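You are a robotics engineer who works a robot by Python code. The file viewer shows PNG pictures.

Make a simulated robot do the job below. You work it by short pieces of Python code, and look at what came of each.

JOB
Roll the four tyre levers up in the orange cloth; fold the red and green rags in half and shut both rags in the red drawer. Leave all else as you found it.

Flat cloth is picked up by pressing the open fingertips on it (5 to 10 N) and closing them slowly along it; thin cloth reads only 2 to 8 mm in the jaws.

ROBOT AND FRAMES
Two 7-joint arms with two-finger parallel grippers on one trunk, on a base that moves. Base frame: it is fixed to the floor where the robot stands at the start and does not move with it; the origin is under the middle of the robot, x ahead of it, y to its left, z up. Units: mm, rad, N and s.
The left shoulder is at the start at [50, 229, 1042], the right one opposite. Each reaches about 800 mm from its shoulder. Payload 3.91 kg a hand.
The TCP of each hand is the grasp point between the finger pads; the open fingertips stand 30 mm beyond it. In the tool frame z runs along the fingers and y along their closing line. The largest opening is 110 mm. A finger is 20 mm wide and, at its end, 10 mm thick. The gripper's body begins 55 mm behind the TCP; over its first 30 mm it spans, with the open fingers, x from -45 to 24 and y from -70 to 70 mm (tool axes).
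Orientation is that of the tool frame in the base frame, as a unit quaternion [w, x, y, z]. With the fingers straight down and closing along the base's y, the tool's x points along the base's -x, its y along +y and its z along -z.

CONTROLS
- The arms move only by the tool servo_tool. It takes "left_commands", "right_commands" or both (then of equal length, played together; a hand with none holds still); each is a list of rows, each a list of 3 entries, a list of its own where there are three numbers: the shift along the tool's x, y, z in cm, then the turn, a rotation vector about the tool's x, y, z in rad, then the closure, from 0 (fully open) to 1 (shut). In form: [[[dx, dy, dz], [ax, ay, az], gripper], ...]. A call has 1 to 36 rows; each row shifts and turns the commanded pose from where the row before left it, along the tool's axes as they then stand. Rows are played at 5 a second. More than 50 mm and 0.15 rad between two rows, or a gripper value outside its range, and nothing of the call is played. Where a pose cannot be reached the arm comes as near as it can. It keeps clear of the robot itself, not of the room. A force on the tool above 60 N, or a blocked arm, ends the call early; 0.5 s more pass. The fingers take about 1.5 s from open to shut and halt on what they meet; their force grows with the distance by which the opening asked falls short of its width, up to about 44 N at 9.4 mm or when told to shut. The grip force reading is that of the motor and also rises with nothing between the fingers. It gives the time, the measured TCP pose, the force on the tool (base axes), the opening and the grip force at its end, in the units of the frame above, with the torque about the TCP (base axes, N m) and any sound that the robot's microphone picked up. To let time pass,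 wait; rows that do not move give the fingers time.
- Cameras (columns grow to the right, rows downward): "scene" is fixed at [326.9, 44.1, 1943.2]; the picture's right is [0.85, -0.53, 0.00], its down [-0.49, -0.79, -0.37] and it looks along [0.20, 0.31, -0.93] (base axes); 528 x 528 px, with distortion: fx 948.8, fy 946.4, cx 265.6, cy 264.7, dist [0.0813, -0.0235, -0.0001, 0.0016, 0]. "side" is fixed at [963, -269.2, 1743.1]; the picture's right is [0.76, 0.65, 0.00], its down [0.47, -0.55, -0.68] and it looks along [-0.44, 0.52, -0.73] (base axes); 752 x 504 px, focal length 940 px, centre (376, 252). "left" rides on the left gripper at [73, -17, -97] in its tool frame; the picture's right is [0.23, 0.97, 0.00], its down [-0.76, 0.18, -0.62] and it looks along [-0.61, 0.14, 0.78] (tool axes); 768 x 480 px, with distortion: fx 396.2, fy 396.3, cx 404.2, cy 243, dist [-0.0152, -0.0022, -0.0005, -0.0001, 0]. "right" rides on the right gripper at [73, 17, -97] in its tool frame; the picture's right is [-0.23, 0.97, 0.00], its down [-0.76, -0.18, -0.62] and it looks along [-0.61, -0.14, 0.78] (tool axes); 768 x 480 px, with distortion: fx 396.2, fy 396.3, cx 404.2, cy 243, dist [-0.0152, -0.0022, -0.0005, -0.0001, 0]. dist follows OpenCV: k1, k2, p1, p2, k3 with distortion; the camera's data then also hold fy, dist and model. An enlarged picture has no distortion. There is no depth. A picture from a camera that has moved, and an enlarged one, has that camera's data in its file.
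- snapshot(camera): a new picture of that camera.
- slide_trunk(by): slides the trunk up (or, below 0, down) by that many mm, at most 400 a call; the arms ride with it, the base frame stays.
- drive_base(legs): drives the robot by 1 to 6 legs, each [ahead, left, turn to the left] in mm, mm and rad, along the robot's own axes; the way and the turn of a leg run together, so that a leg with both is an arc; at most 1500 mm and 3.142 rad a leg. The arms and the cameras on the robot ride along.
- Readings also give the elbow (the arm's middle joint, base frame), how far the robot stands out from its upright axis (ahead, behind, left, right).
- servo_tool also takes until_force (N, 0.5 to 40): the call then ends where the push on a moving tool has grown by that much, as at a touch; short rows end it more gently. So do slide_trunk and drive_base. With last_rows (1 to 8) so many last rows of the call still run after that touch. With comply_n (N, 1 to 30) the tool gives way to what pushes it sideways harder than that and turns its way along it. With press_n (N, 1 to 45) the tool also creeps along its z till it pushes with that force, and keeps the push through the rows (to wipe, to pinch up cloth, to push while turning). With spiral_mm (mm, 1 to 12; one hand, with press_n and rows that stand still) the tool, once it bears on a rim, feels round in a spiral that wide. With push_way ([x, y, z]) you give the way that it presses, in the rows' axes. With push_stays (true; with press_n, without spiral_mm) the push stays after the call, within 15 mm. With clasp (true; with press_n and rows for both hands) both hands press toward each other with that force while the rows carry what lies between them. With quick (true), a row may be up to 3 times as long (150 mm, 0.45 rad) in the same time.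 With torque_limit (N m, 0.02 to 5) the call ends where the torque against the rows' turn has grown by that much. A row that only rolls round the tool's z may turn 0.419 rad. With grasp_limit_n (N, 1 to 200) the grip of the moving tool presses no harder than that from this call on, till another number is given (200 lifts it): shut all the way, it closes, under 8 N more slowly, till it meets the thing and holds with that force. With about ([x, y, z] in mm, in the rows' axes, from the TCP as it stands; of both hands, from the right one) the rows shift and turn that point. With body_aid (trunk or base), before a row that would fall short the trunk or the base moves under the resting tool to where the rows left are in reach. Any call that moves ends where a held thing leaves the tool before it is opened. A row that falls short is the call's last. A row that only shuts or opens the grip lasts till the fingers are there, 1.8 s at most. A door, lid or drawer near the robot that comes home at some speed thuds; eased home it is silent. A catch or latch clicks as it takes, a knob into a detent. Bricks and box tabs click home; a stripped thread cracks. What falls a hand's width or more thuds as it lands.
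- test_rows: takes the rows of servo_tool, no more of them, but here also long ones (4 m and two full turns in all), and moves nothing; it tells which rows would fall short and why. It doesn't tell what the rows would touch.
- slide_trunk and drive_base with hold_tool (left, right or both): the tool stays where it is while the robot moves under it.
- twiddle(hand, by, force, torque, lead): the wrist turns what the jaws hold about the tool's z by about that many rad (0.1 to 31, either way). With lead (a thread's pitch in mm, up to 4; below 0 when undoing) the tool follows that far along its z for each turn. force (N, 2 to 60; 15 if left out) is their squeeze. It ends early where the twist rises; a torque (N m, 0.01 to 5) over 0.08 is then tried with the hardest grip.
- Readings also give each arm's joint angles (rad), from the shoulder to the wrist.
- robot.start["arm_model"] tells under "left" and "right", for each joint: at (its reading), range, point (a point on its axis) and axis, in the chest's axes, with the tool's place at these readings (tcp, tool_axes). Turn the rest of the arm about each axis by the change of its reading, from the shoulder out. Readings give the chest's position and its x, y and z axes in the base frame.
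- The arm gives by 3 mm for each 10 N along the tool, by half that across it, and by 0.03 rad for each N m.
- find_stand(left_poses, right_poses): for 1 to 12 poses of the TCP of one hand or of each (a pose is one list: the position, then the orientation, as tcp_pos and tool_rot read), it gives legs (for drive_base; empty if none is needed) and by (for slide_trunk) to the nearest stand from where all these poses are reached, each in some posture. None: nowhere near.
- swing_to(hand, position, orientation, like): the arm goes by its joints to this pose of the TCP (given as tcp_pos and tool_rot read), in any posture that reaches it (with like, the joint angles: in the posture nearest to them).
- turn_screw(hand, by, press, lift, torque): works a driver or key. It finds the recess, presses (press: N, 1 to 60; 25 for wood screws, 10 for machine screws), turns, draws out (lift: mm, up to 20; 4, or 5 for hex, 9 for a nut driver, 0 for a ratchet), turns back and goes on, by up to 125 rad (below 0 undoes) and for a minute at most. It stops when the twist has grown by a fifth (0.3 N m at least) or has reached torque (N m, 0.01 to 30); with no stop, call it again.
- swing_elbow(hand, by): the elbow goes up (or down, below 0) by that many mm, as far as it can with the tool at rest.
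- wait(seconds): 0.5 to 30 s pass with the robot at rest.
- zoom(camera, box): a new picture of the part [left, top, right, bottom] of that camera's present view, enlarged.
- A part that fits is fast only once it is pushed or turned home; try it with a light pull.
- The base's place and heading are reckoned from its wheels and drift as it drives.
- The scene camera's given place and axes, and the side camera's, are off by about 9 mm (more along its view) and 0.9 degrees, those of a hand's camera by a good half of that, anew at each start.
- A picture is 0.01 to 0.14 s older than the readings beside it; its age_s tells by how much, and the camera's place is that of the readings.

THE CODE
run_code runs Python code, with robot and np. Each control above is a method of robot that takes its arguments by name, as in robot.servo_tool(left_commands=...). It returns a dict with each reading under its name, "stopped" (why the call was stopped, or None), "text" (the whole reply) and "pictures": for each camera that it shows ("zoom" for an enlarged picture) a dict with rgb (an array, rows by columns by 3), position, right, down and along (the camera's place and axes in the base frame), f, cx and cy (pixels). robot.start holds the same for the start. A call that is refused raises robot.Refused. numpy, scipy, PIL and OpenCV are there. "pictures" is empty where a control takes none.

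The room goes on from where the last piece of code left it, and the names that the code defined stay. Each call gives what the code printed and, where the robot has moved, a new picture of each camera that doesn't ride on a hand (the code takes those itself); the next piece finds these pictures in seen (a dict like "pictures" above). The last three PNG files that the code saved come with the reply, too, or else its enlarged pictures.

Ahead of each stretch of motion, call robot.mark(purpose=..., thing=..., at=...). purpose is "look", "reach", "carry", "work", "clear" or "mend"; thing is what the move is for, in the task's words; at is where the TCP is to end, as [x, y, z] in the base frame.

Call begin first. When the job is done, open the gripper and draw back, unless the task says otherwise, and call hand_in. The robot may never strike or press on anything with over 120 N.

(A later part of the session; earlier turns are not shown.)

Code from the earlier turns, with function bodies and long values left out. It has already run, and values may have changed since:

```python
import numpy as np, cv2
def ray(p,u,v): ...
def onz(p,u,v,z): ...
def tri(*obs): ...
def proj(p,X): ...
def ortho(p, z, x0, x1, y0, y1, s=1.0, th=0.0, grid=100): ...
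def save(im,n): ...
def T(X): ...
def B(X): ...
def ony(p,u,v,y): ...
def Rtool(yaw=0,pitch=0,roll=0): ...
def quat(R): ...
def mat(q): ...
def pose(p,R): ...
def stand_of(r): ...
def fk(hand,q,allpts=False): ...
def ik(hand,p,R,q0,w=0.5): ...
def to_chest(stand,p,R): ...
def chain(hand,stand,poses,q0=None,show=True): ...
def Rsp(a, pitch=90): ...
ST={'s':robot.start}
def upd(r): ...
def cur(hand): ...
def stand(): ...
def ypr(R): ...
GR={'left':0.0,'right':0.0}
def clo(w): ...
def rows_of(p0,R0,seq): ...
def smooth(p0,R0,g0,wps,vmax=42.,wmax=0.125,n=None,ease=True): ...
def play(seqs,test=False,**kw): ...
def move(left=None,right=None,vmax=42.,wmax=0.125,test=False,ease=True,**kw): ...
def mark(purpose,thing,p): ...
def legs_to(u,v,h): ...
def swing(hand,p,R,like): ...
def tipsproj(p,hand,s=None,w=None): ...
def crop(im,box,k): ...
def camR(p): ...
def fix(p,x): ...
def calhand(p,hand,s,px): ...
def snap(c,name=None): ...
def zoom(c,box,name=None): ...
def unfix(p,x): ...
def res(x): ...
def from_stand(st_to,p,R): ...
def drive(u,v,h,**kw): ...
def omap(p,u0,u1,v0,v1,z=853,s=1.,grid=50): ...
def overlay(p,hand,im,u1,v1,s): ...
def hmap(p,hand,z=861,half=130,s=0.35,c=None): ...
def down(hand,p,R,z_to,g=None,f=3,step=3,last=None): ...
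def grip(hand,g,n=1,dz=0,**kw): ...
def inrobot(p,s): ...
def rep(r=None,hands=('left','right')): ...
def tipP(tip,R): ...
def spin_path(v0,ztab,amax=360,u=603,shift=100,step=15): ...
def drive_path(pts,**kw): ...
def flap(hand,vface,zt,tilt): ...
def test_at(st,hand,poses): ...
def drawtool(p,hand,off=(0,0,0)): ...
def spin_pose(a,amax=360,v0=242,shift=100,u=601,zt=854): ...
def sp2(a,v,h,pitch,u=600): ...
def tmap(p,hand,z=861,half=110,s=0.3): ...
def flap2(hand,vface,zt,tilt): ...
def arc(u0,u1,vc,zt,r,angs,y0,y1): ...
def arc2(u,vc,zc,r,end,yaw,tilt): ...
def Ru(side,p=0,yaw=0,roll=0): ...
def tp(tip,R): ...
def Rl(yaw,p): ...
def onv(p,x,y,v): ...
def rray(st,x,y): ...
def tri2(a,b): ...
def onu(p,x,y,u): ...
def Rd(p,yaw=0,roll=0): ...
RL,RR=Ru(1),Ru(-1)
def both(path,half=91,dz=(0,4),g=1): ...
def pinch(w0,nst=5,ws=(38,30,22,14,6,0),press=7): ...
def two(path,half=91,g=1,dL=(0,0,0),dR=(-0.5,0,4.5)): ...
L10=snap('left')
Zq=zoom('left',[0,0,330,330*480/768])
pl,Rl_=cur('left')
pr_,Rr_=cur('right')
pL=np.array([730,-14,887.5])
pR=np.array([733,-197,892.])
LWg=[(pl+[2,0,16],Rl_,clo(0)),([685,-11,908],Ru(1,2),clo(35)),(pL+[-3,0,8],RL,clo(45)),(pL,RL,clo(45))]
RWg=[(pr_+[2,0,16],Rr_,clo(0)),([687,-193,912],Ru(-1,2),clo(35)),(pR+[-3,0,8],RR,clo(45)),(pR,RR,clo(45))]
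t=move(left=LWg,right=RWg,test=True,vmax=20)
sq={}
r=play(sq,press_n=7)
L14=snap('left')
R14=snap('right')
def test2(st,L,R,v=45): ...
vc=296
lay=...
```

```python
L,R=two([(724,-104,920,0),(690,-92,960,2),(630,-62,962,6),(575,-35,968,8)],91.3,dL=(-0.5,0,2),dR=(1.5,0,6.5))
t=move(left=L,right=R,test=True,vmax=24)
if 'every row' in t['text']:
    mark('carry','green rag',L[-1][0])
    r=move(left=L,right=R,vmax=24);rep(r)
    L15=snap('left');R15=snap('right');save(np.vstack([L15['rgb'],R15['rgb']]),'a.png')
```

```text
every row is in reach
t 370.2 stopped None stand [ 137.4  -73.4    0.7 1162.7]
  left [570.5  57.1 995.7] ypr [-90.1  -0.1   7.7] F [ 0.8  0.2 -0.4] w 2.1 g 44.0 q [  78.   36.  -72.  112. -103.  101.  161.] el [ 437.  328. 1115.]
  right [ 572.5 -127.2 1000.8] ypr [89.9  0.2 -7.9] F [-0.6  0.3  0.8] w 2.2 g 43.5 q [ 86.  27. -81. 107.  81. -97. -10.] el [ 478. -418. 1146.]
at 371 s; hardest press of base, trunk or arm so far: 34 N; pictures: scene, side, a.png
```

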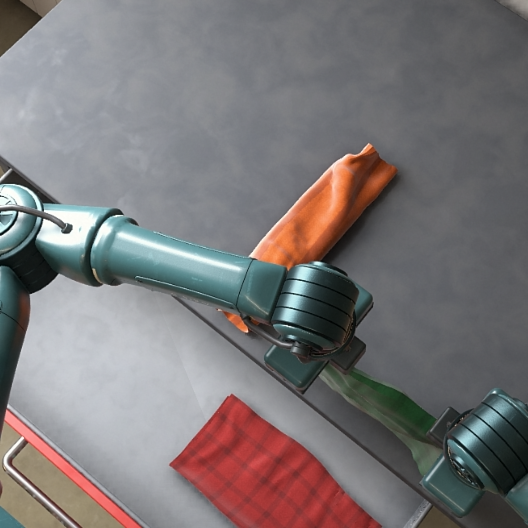

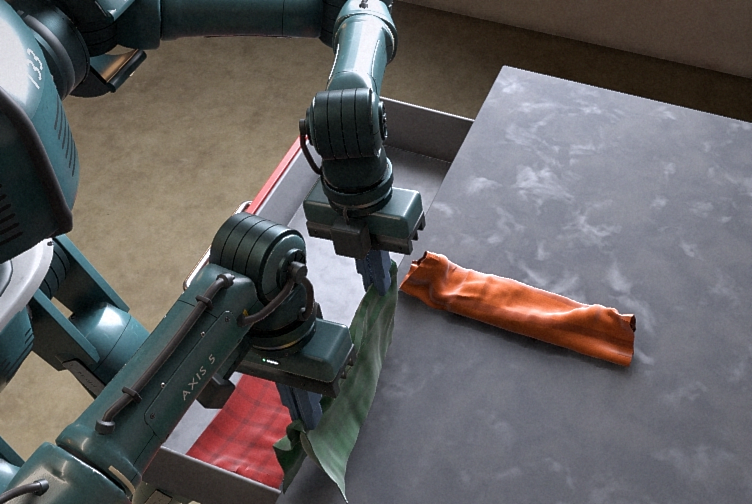

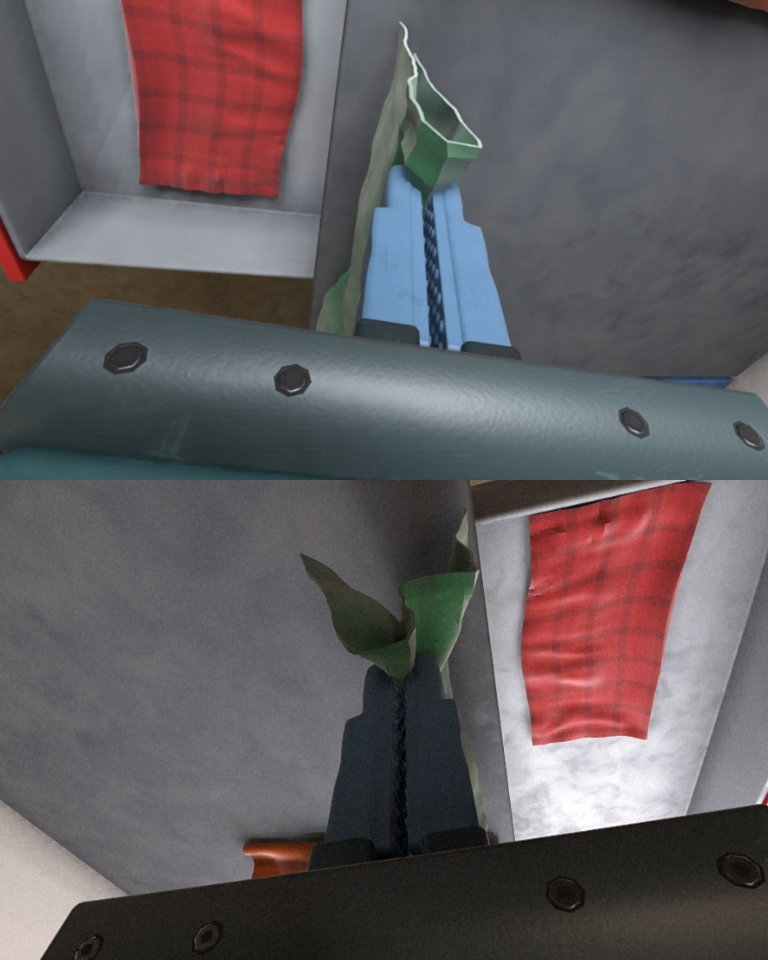

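```python
Za=zoom('side',[240,384,420,504]);Zb=zoom('scene',[340,360,480,500]);Zr=zoom('right',[270,10,590,210])
save(Za['rgb'],'a.png');save(Zb['rgb'],'b.png');save(cv2.convertScaleAbs(Zr['rgb'],alpha=1.8),'c.png')
```

```text
at 371 s; hardest press of base, trunk or arm so far: 34 N; pictures: a.png, b.png, c.png
```

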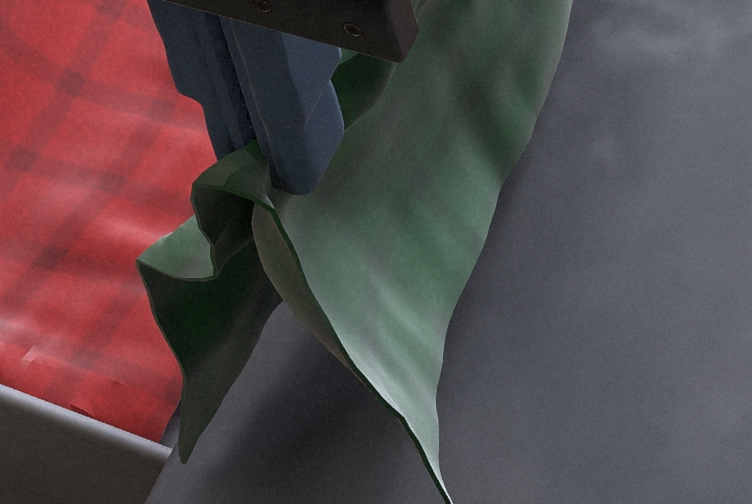

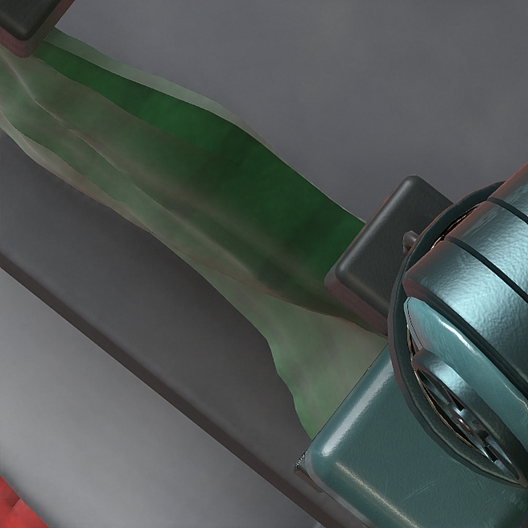

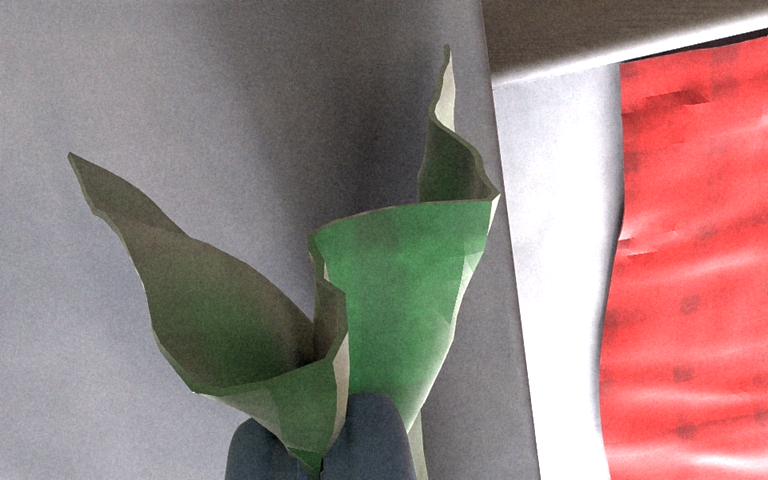

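```python
S0=snap('scene');S1=snap('side')
for nm,obs in [('fold-left scene/side',((S0,170,464),(seen['side'] if False else S1,280,316))),('fold-left L10/R15',((L10,428,93),(R15,647,258))),('corner L10/R15',((L10,754,166),(R15,533,264))),('right corners L15/R15',((L15,140,183),(R15,709,4))),('right corners L15/R15',((L15,277,197),(R15,528,37))),('near corner',((Za,184,462),(Zr,447,45))),('far corner',((Za,452,503),(Zr,70,154)))]:
    X,e=tri(*obs);print(nm,T(X).round(),e)
mark('carry','green rag',[472,190,996])
r=drive_path([(90,-60,0.7),(34,66,0.7)]);rep(r)
L16=snap('left');R16=snap('right');save(np.vstack([L16['rgb'],R16['rgb']]),'a.png')
```

```text
fold-left scene/side [405. 139. 740.] [0.6, 0.6]
fold-left L10/R15 [397. 142. 732.] [0.4, 0.4]
corner L10/R15 [521. 142. 730.] [2.7, 2.7]
right corners L15/R15 [ 382. -108.  731.] [1.8, 1.8]
right corners L15/R15 [ 509. -111.  725.] [3.1, 3.1]
near corner [ 560. -153.  853.] [2.0, 2.0]
far corner [ 637. -158.  895.] [1.6, 1.6]
t 373.6 stopped None stand [  35.9   63.4    0.8 1162.7]
  left [470.  193.1 996. ] ypr [-90.1  -0.1   7.7] F [ 0.6  0.1 -0.5] w 2.1 g 43.7 q [  78.   36.  -72.  112. -103.  101.  160.] el [ 337.  465. 1115.]
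  right [ 471.7    8.4 1000.9] ypr [89.7  0.2 -7.9] F [-0.2 -0.2  0.3] w 2.2 g 43.6 q [ 86.  27. -81. 107.  81. -97. -10.] el [ 376. -282. 1146.]
at 375 s; hardest press of base, trunk or arm so far: 34 N; pictures: scene, side, a.png
```

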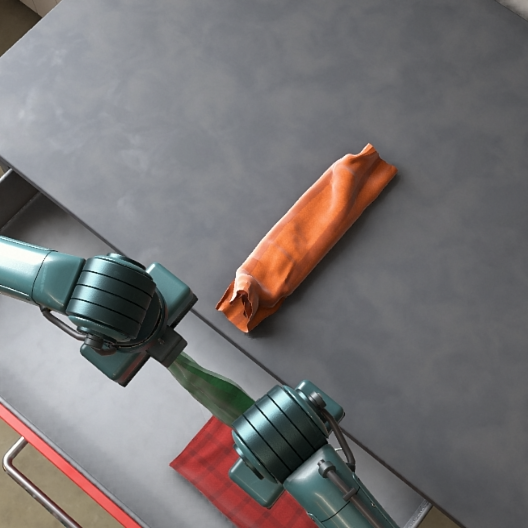

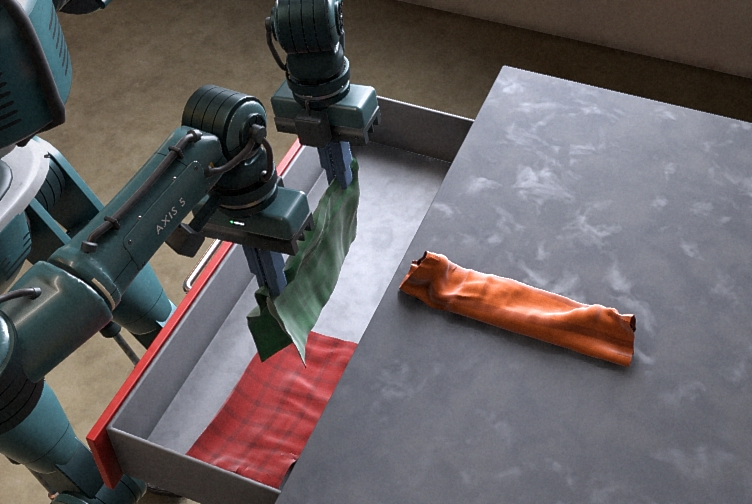

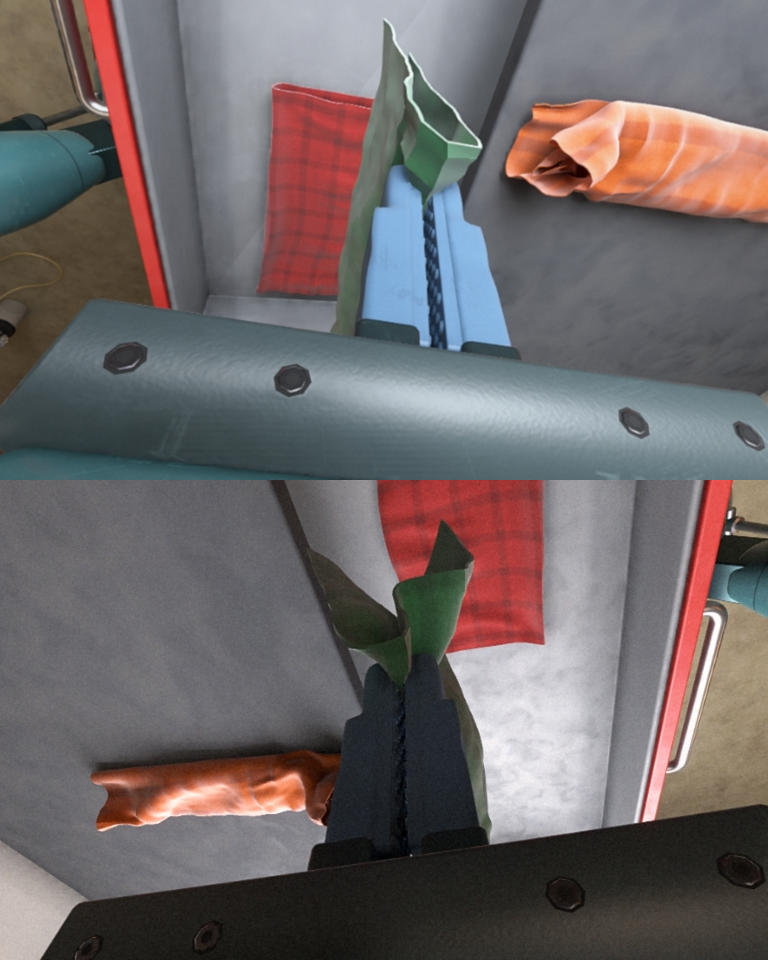

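```python
print('L edge',[T(onz(L16,*px,851)).round() for px in [(541,0),(510,90),(483,175)]])
print('L red corner',T(onz(L16,274,85,732)).round(),'R red corner',T(onz(R16,545,163,736)).round())
print('R edge',[T(onz(R16,*px,855)).round() for px in [(274,0),(300,68),(358,215)]])
print('front inner top L',[T(onz(L16,*px,823)).round() for px in [(108,10),(170,305)]],'R',[T(onz(R16,*px,827)).round() for px in [(712,10),(643,335)]])
save(np.hstack([omap(L16,500,660,60,300,851,0.4,20),omap(R16,500,660,-60,180,855,0.4,20)]),'a.png')
Za=zoom('side',[220,140,580,380]);save(Za['rgb'],'b.png')
```

```text
L edge [array([548., 257., 851.]), array([550., 208., 851.]), array([554., 148., 851.])]
L red corner [399. 143. 732.] R red corner [402. 138. 736.]
R edge [array([551., -53., 855.]), array([551., -17., 855.]), array([551.,  91., 855.])]
front inner top L [array([320., 200., 823.]), array([323., -38., 823.])] R [array([323.,   7., 827.]), array([326., 290., 827.])]
at 376 s; hardest press of base, trunk or arm so far: 34 N; pictures: a.png, b.png
```

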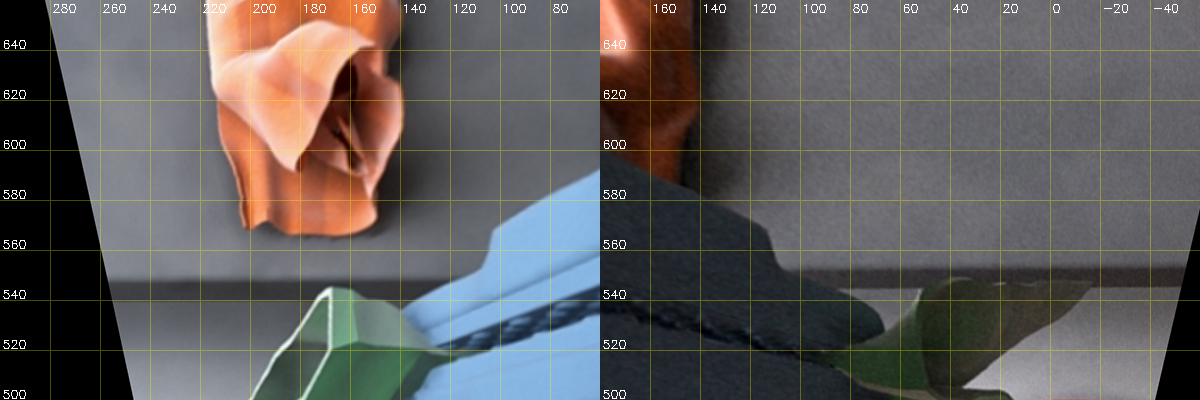

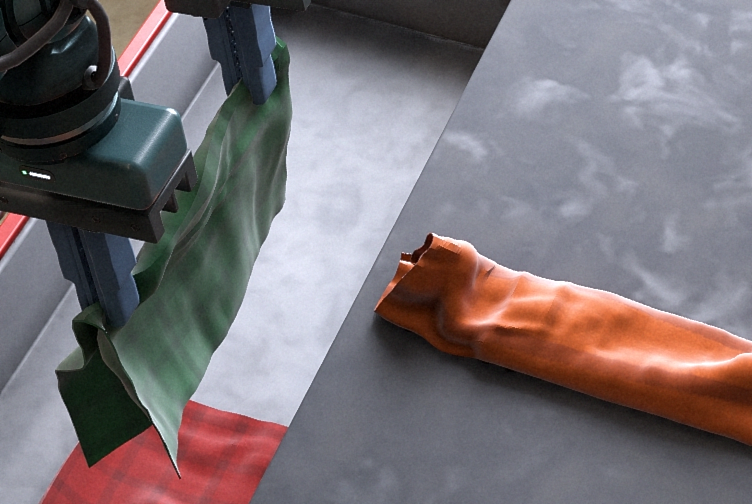

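```python
vc=300
path=[(476,200,950,10),(478,282,908,14),(494,vc,876,20),(528,vc,850,28),(527,vc,838,28),(500,vc,828,22),(468,vc,805,14),(437,vc,772,6),(416,vc,747,1),(406,vc,738,0)]
L,R=two(path,92.0,dR=(1.5,0,4.5))
# faster over the first stretch, slow on the floor
t=move(left=L,right=R,test=True,vmax=18)
if 'every row' in t['text']:
    mark('carry','green rag',L[-1][0])
    r=move(left=L,right=R,vmax=18);rep(r)
    L17=snap('left');R17=snap('right');save(np.vstack([L17['rgb'],cv2.convertScaleAbs(R17['rgb'],alpha=1.5)]),'a.png')
```

```text
every row is in reach
t 381.4 stopped None stand [  35.8   64.3    0.8 1162.6]
  left [405.7 393.1 768. ] ypr [-90.2  -0.1  -0.1] F [ 1.   0.4 -0.1] w 2.1 g 43.6 q [  50.   66.  -80.  107. -114.   70.  133.] el [ 191.  570. 1071.]
  right [407.5 209.2 772.2] ypr [89.9  0.1 -0.1] F [-0.   0.5  0.1] w 2.2 g 44.3 q [ 64. -11. -98.  67.  67. -78.  -6.] el [ 357.  -80. 1029.]
at 381 s; hardest press of base, trunk or arm so far: 34 N; pictures: scene, side, a.png
```

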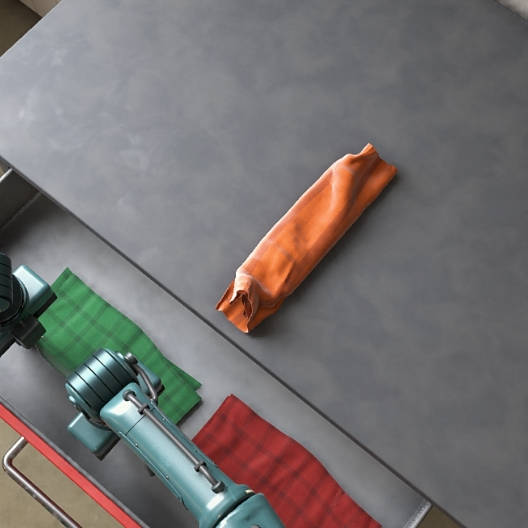

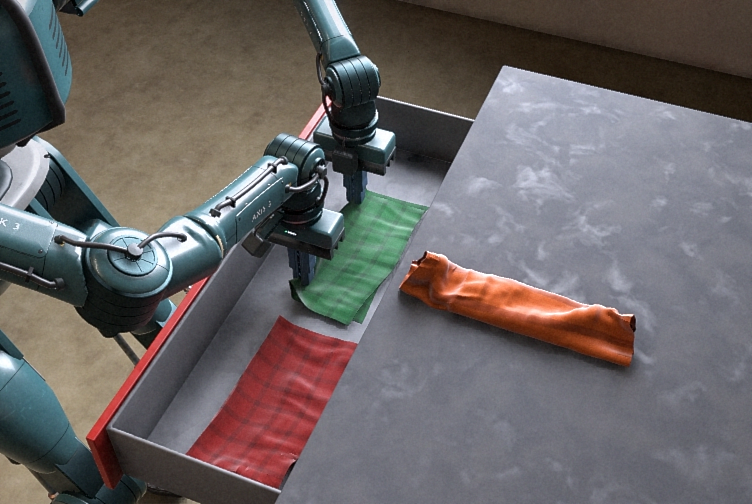

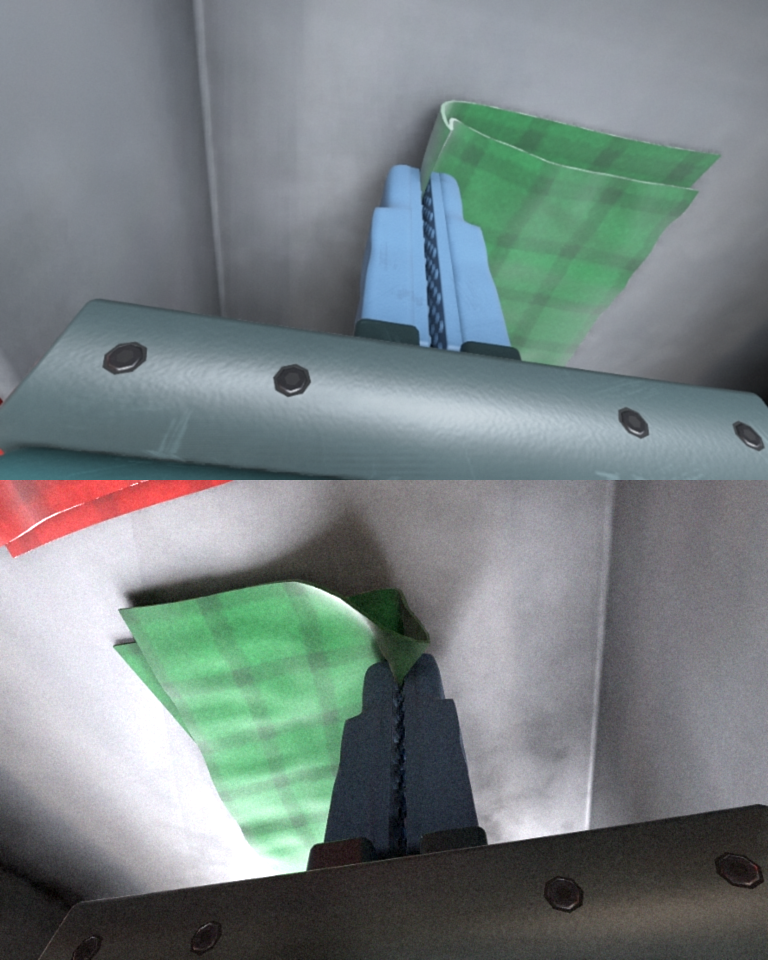

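```python
L,R=two([(404,vc,738,0,clo(14)),(402,vc,738,0,clo(34)),(401,vc,739,0,clo(56))],92,dR=(1.5,0,4.5))
mark('clear','green rag',L[-1][0])
r=play({'left':L,'right':R});rep(r)
L18=snap('left');R18=snap('right');save(np.vstack([L18['rgb'],cv2.convertScaleAbs(R18['rgb'],alpha=1.3)]),'a.png')
S0=snap('scene');S1=snap('side')
Zb=zoom('scene',[20,250,260,490]);Za=zoom('side',[250,170,490,330])
save(np.hstack([omap(Zb,350,580,110,470,730,0.45,20)]),'b.png');save(Za['rgb'],'c.png')
```

```text
t 382.4 stopped None stand [  35.7   64.3    0.8 1162.6]
  left [401.  392.1 769. ] ypr [-90.2  -0.2   0. ] F [ 0.8  0.6 -0.4] w 55.9 g 0.0 q [  49.   66.  -80.  108. -115.   70.  134.] el [ 189.  572. 1072.]
  right [402.4 208.1 773.8] ypr [89.9  0.1 -0.1] F [-0.2  0.2  0.4] w 56.3 g 0.1 q [ 64. -11. -98.  69.  67. -79.  -5.] el [ 357.  -83. 1029.]
at 382 s; hardest press of base, trunk or arm so far: 34 N; pictures: scene, side, a.png, b.png, c.png
```

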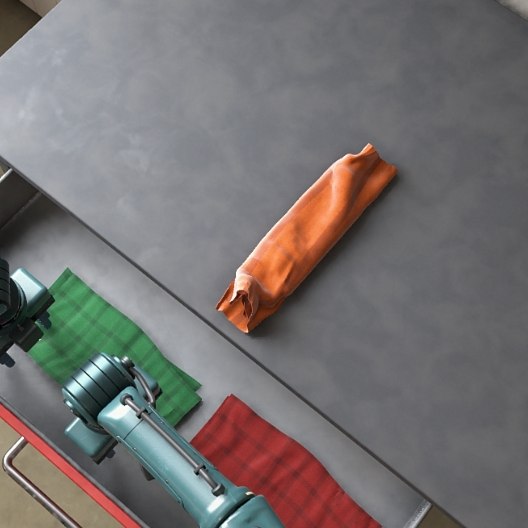

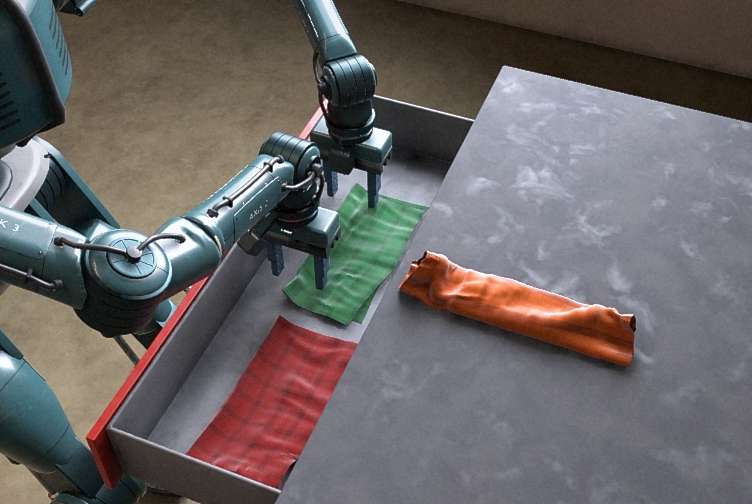

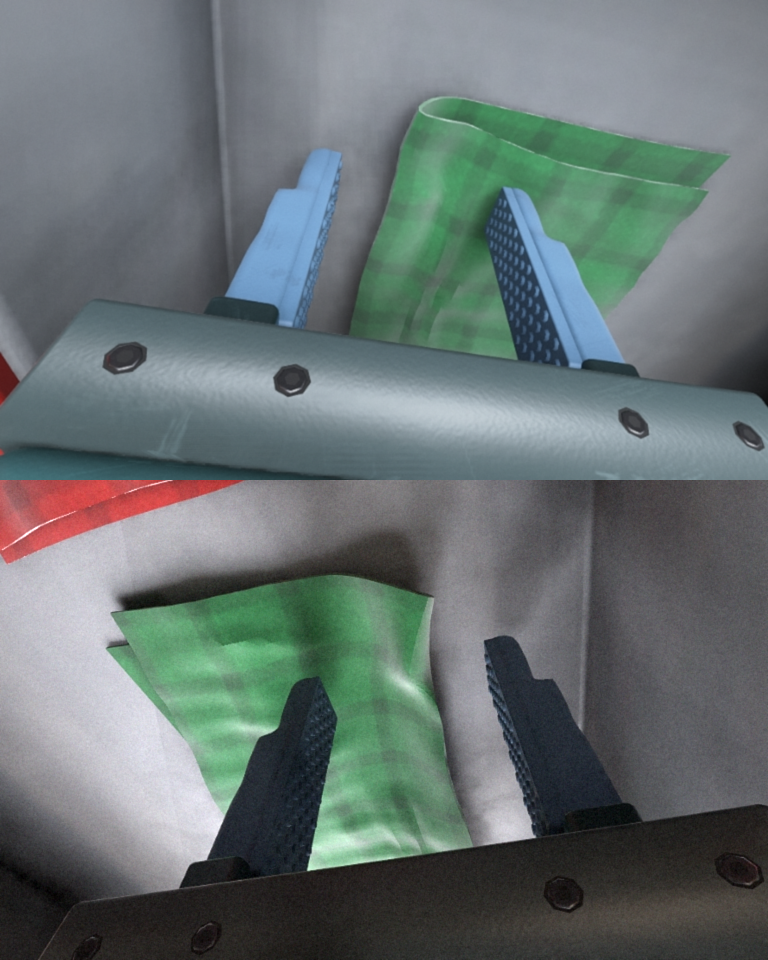

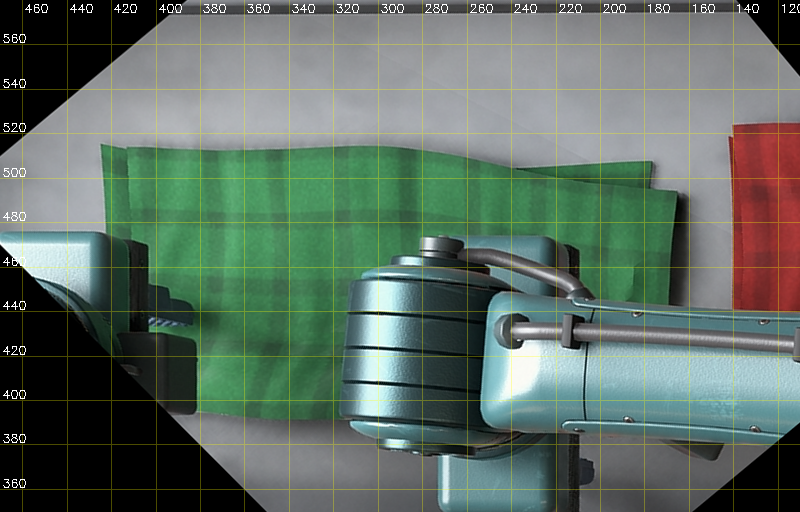

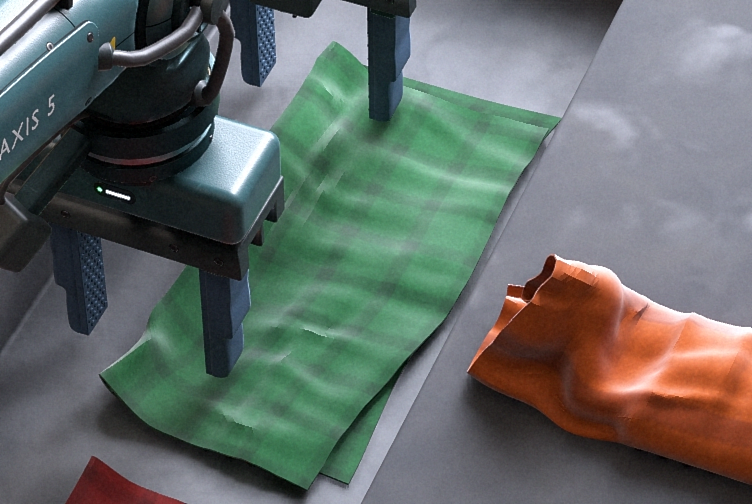

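```python
def tl(t_,p,w=0,yaw=0,side=1): 
    R=Ru(side,p,yaw);return (np.array(t_,float)-30*R[:,2],R,clo(w))
LWs=[tl([400,396,800],0,56),tl([385,410,848],0,35),tl([330,432,852],4,10),tl([284,445,838],10,0),tl([283,445,802],18,0)]
RWs=[tl([405,200,810],0,56,0,-1),tl([410,140,880],0,56,-5,-1),tl([415,-60,915],0,56,-25,-1)]
t=move(left=LWs,right=RWs,test=True,vmax=32)
push=[tl([330,440,800],24),tl([420,425,800],32),tl([560,410,800],42)]
print(test_at(stand(),'left',LWs+push))
if 'every row' in t['text']:
    mark('reach','red drawer front',LWs[-1][0])
    r=move(left=LWs,right=RWs,vmax=32);rep(r)
    L19=snap('left');R19=snap('right');save(np.vstack([L19['rgb'],cv2.convertScaleAbs(R19['rgb'],alpha=1.3)]),'a.png')
    S0=snap('scene');Za=zoom('side',[170,170,500,500])
    save(omap(S0,350,580,-150,470,730,0.55,20),'b.png');save(Za['rgb'],'c.png')
```

```text
every row is in reach
every row is in reach
t 385.5 stopped None stand [  35.5   64.     0.8 1163.5]
  left [273.2 444.2 829.8] ypr [-89.5   0.1  17.9] F [ 0.6  0.3 -0.3] w 0.0 g 32.7 q [  47.  103.  -95.  139. -142.   42.  149.] el [  39.  599. 1198.]
  right [415.6 -60.7 946.1] ypr [65.2  0.2 -0.2] F [-0.3  0.1  0.4] w 56.3 g 0.1 q [ 76.  41. -80. 119.  81. -96.  13.] el [ 333. -348. 1109.]
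at 386 s; hardest press of base, trunk or arm so far: 34 N; pictures: scene, side, a.png, b.png, c.png
```

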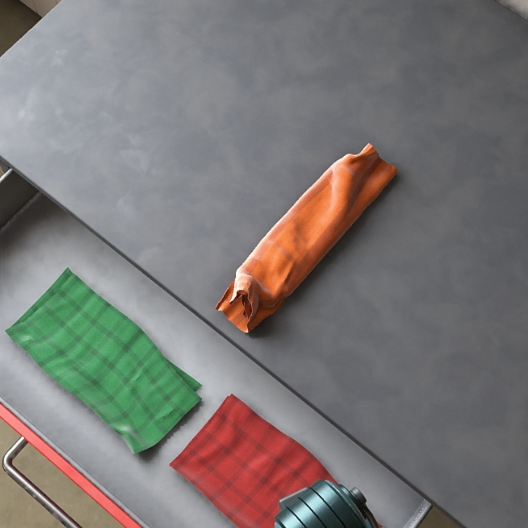

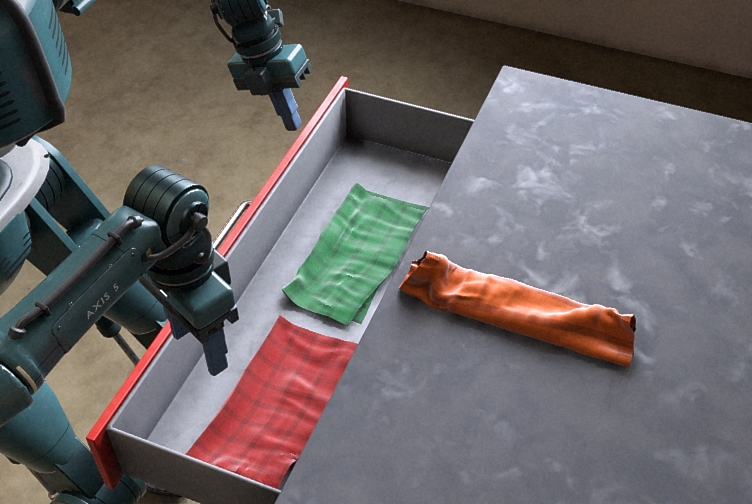

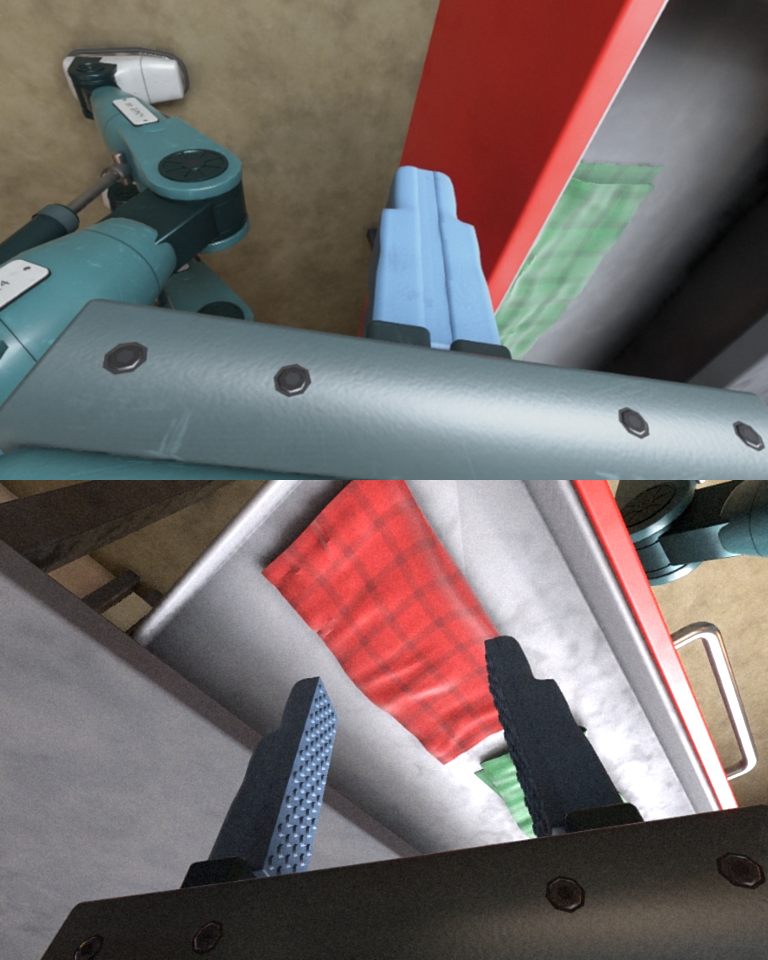

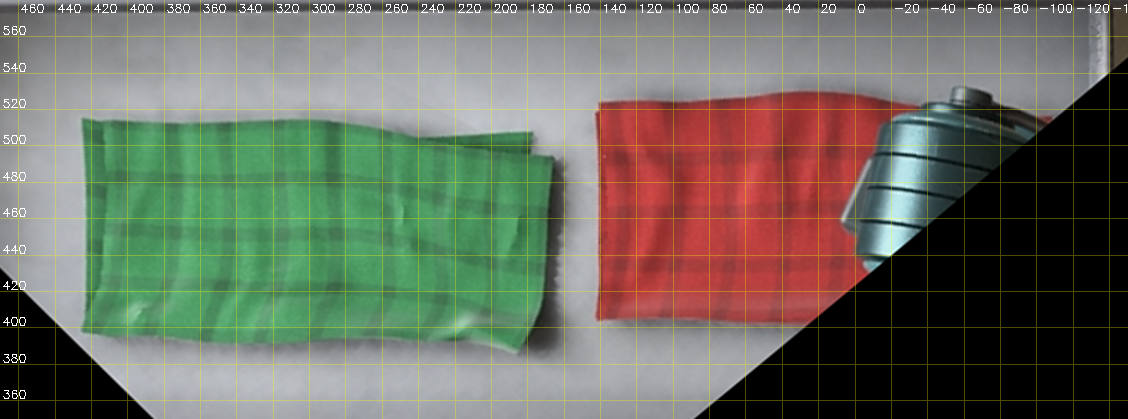

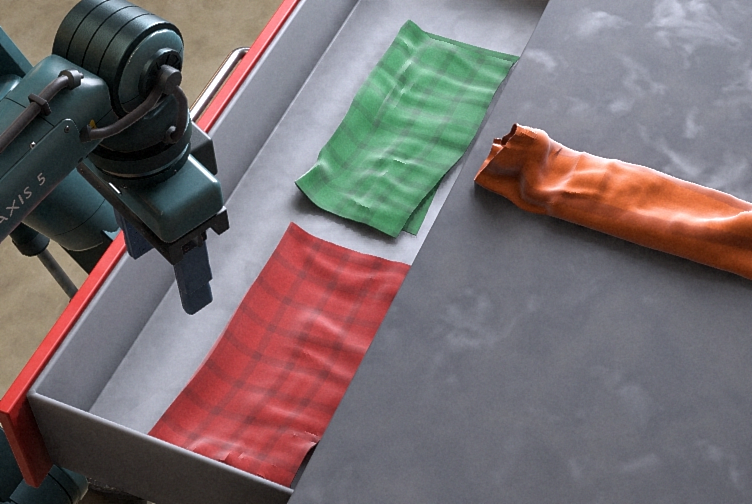

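```python
Za=zoom('side',[270,255,390,335]);Zb=zoom('scene',[110,385,200,475]);Zc=zoom('side',[180,410,320,504])
save(Za['rgb'],'a.png');save(Zb['rgb'],'b.png');save(Zc['rgb'],'c.png')
```

```text
at 386 s; hardest press of base, trunk or arm so far: 34 N; pictures: a.png, b.png, c.png
```

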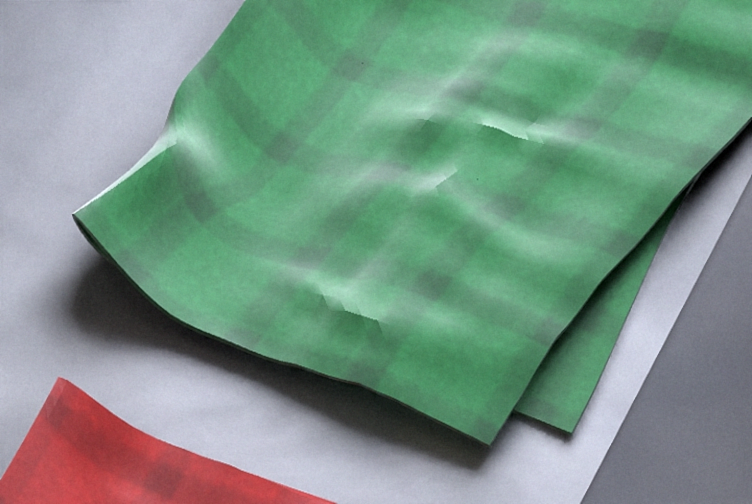

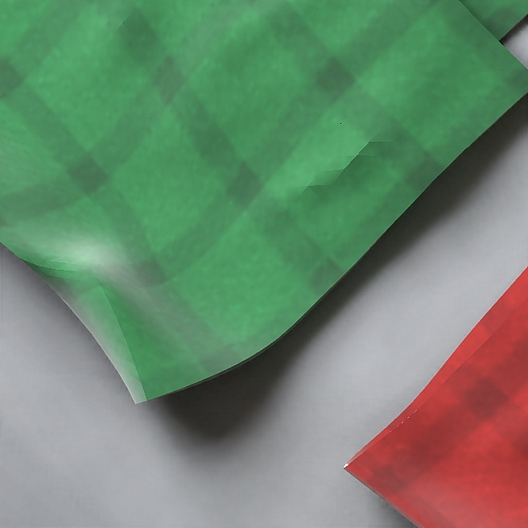

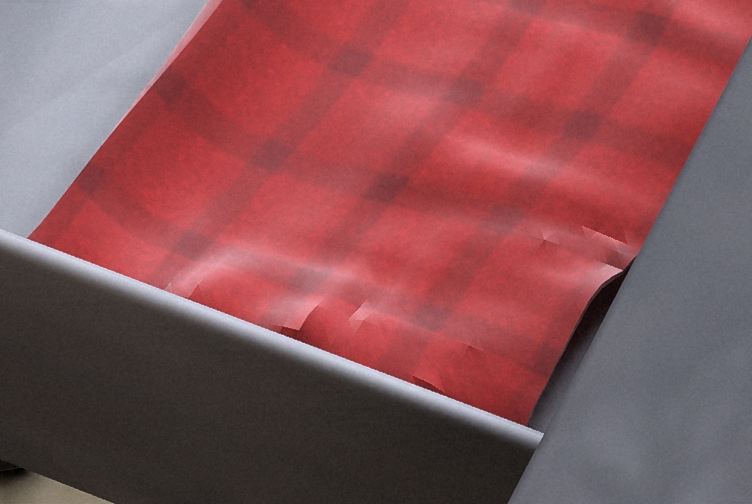

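```python
us=283+np.cumsum([7,8,11,16,21,24,24,24,24,22,19,15,12,9,7]);print(us[-1])
seq=[tl([u,445-30*(u-283)/243,801],18+22*(u-283)/243) for u in us]
t=play({'left':seq},test=True)
if 'every row' in t['text']:
    mark('work','red drawer',tl([542,415,801],40)[0])
    r=play({'left':seq});rep(r,['left'])
    p,R=cur('left');print('tip',p+30*R[:,2])
    L20=snap('left','a.png')
```

```text
526
every row is in reach
t 389.0 stopped None stand [  34.8   65.1    0.8 1162. ]
  left [500.4 423.1 823.1] ypr [-89.   -0.8  39.2] F [-13.1  14.1  -0.9] w 0.0 g 32.6 q [  55.   73.  -87.  111. -152.   43.  157.] el [ 168.  586. 1100.]
tip [519.4 423.8 799.9]
at 389 s; hardest press of base, trunk or arm so far: 34 N; pictures: scene, side, a.png
```

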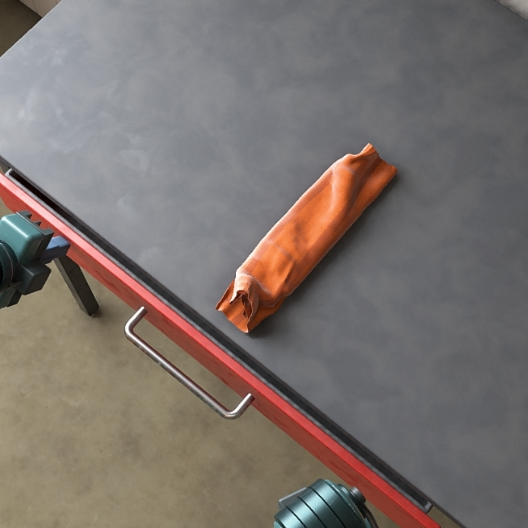

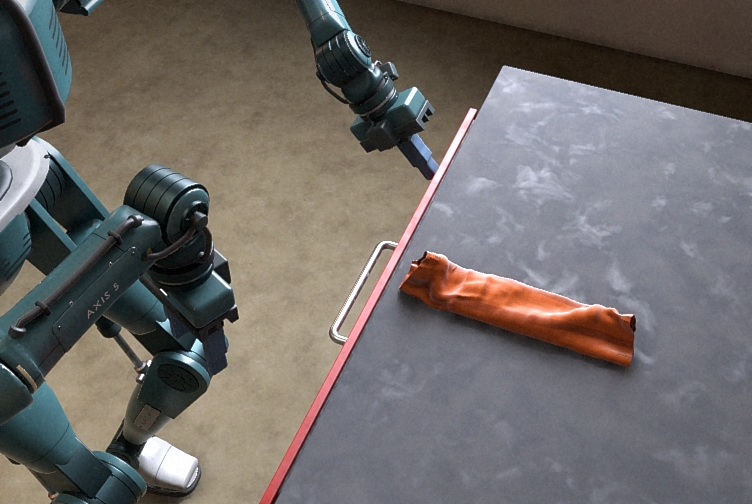

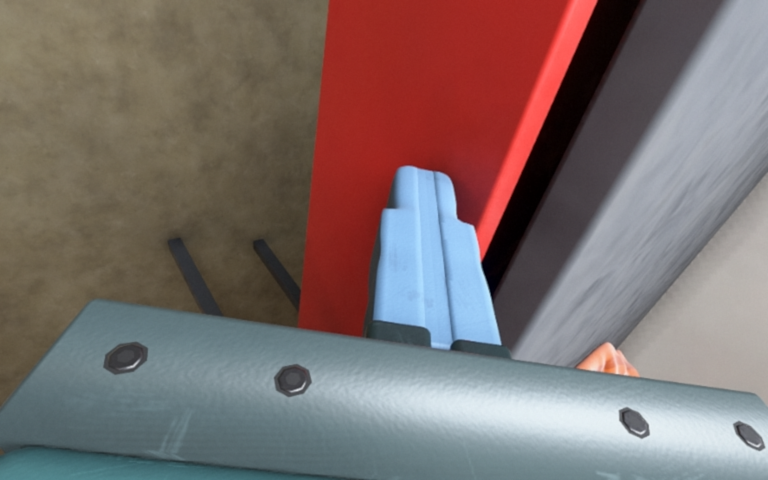

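```python
p,R=cur('left')
seq=[(p+[d,min(7,d*0.8),0],R,1) for d in np.arange(4,37,4)]
r=play({'left':seq},until_force=10);rep(r,['left'])
p,R=cur('left');print('tip',p+30*R[:,2])
L21=snap('left','a.png');S0=snap('scene')
save(omap(S0,470,620,70,340,776,0.35,20),'b.png')
```

```text
t 391.2 stopped stopped in row 9 (left hand): the force on the tool changed by as much as was asked; the commanded pose now lies on the row's line, as far along as the tool got stand [  35.6   64.3    0.8 1162.2]
  left [527.  422.6 822.2] ypr [-89.6  -0.6  38.7] F [-3.5  1.6  0.3] w 0.0 g 33.2 q [  56.   70.  -86.  106. -147.   42.  152.] el [ 185.  579. 1093.]
  > heard: thud
tip [545.8 422.9 798.8]
at 391 s; hardest press of base, trunk or arm so far: 34 N; pictures: scene, side, a.png, b.png
```

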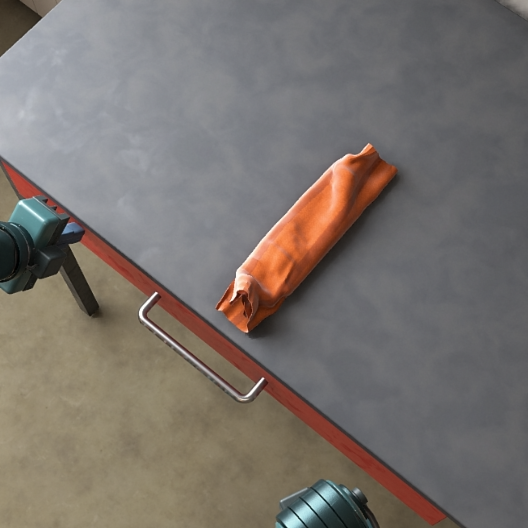

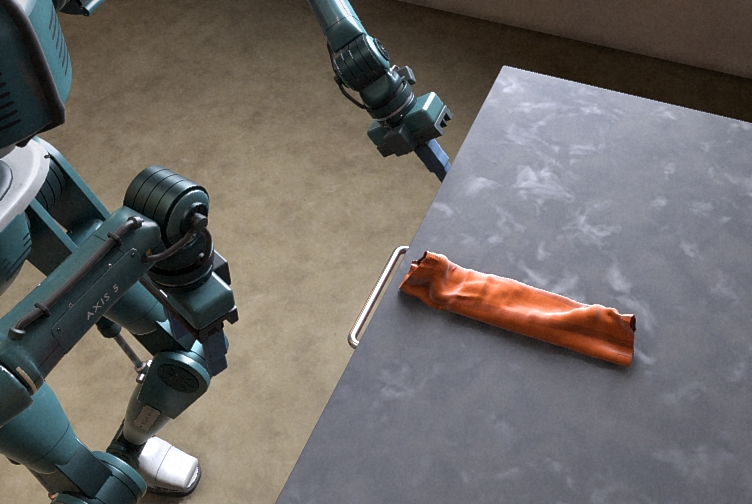

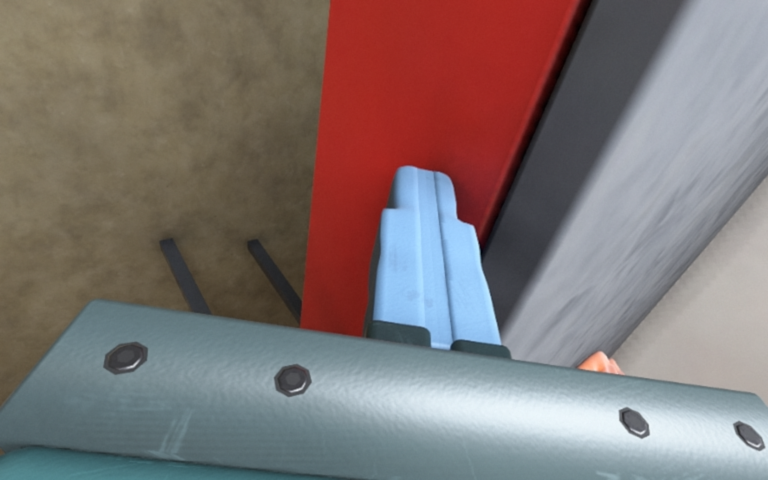

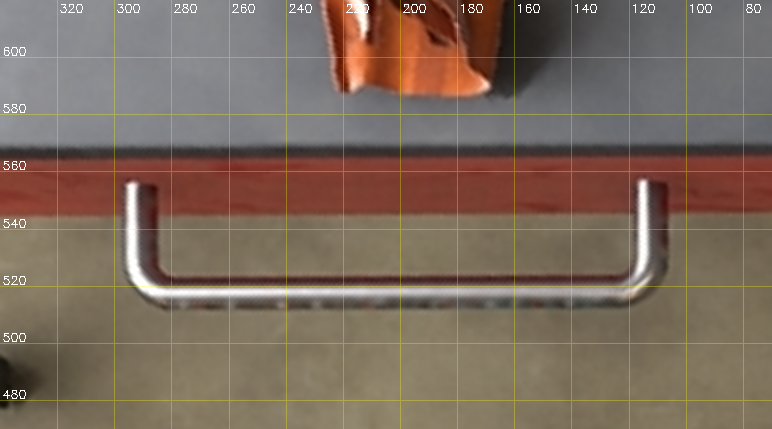

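```python
LWe=[tl([510,423,812],38,8),tl([440,425,870],15,90)]
t=move(left=LWe,test=True,vmax=30)
if 'every row' in t['text']:
    mark('clear','red drawer',LWe[-1][0])
    r=move(left=LWe,vmax=30);rep(r)
Za=zoom('side',[380,200,660,400]);Zb=zoom('scene',[190,120,420,350])
save(Za['rgb'],'a.png');save(Zb['rgb'],'b.png');save(omap(snap('scene'),470,620,70,340,776,0.35,20),'c.png')
```

```text
every row is in reach
t 393.0 stopped None stand [  35.9   64.1    0.8 1162.2]
  left [431.7 425.4 899.4] ypr [-90.3   0.3  15.4] F [ 0.5  0.5 -0.4] w 90.4 g 0.1 q [  66.   81.  -80.  121. -110.   68.  132.] el [ 141.  598. 1138.]
  right [415.8 -60.5 946.2] ypr [65.1 -0.   0. ] F [ 0.3 -0.   0.1] w 56.3 g 0.1 q [ 76.  41. -80. 119.  82. -96.  13.] el [ 334. -348. 1108.]
at 393 s; hardest press of base, trunk or arm so far: 34 N; pictures: scene, side, a.png, b.png, c.png
```

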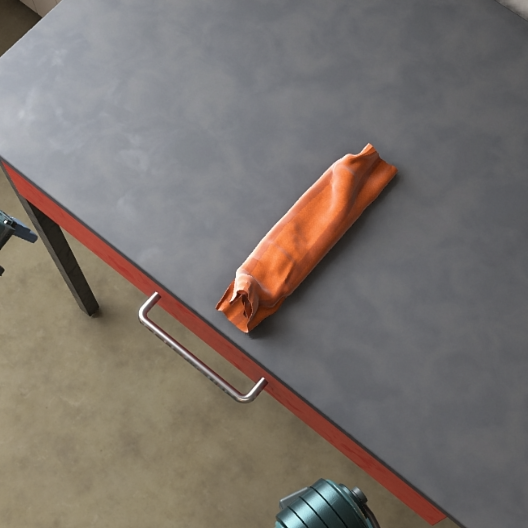

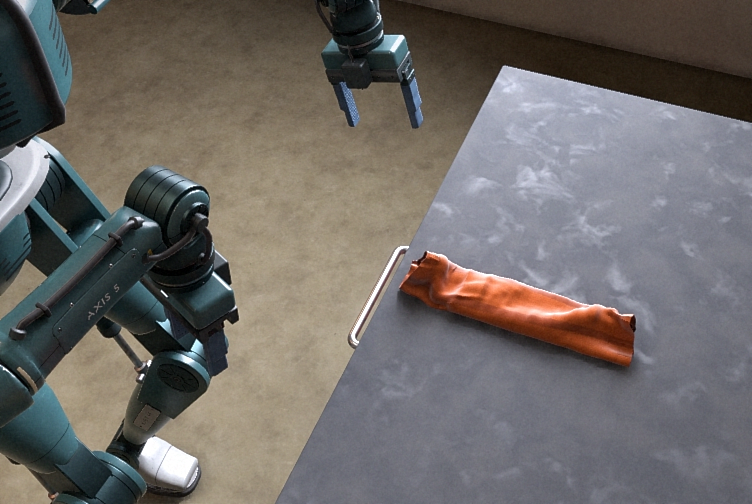

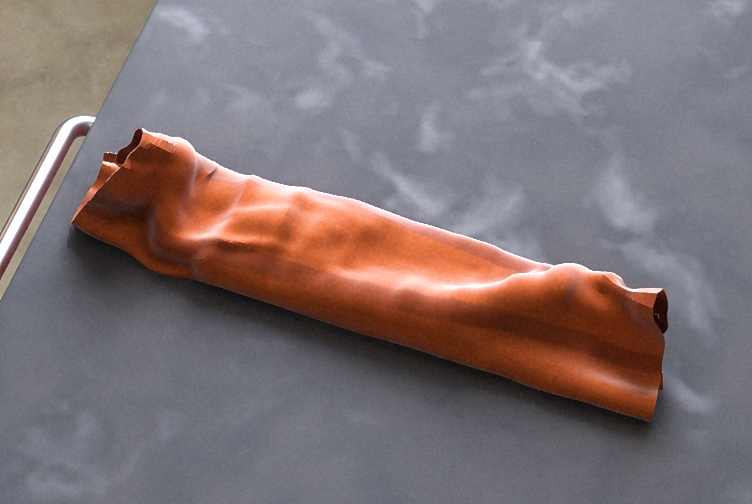

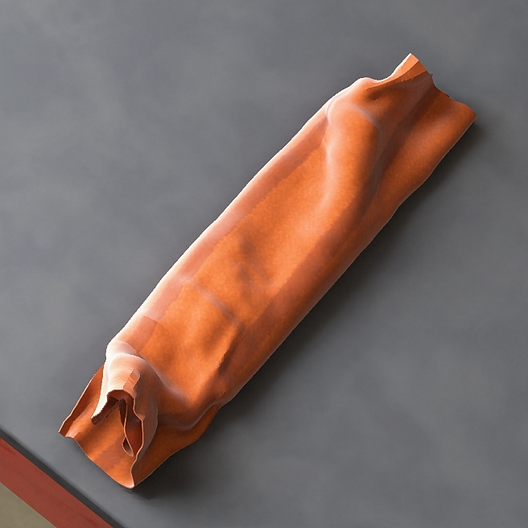

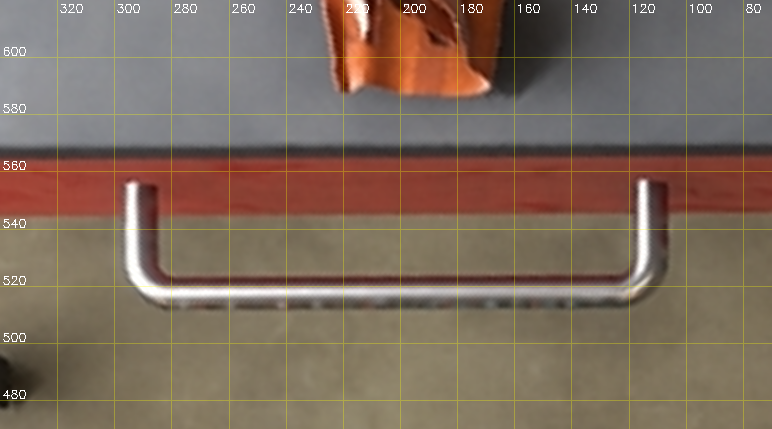

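Request:
hand_in()

```text
Handed in.
```

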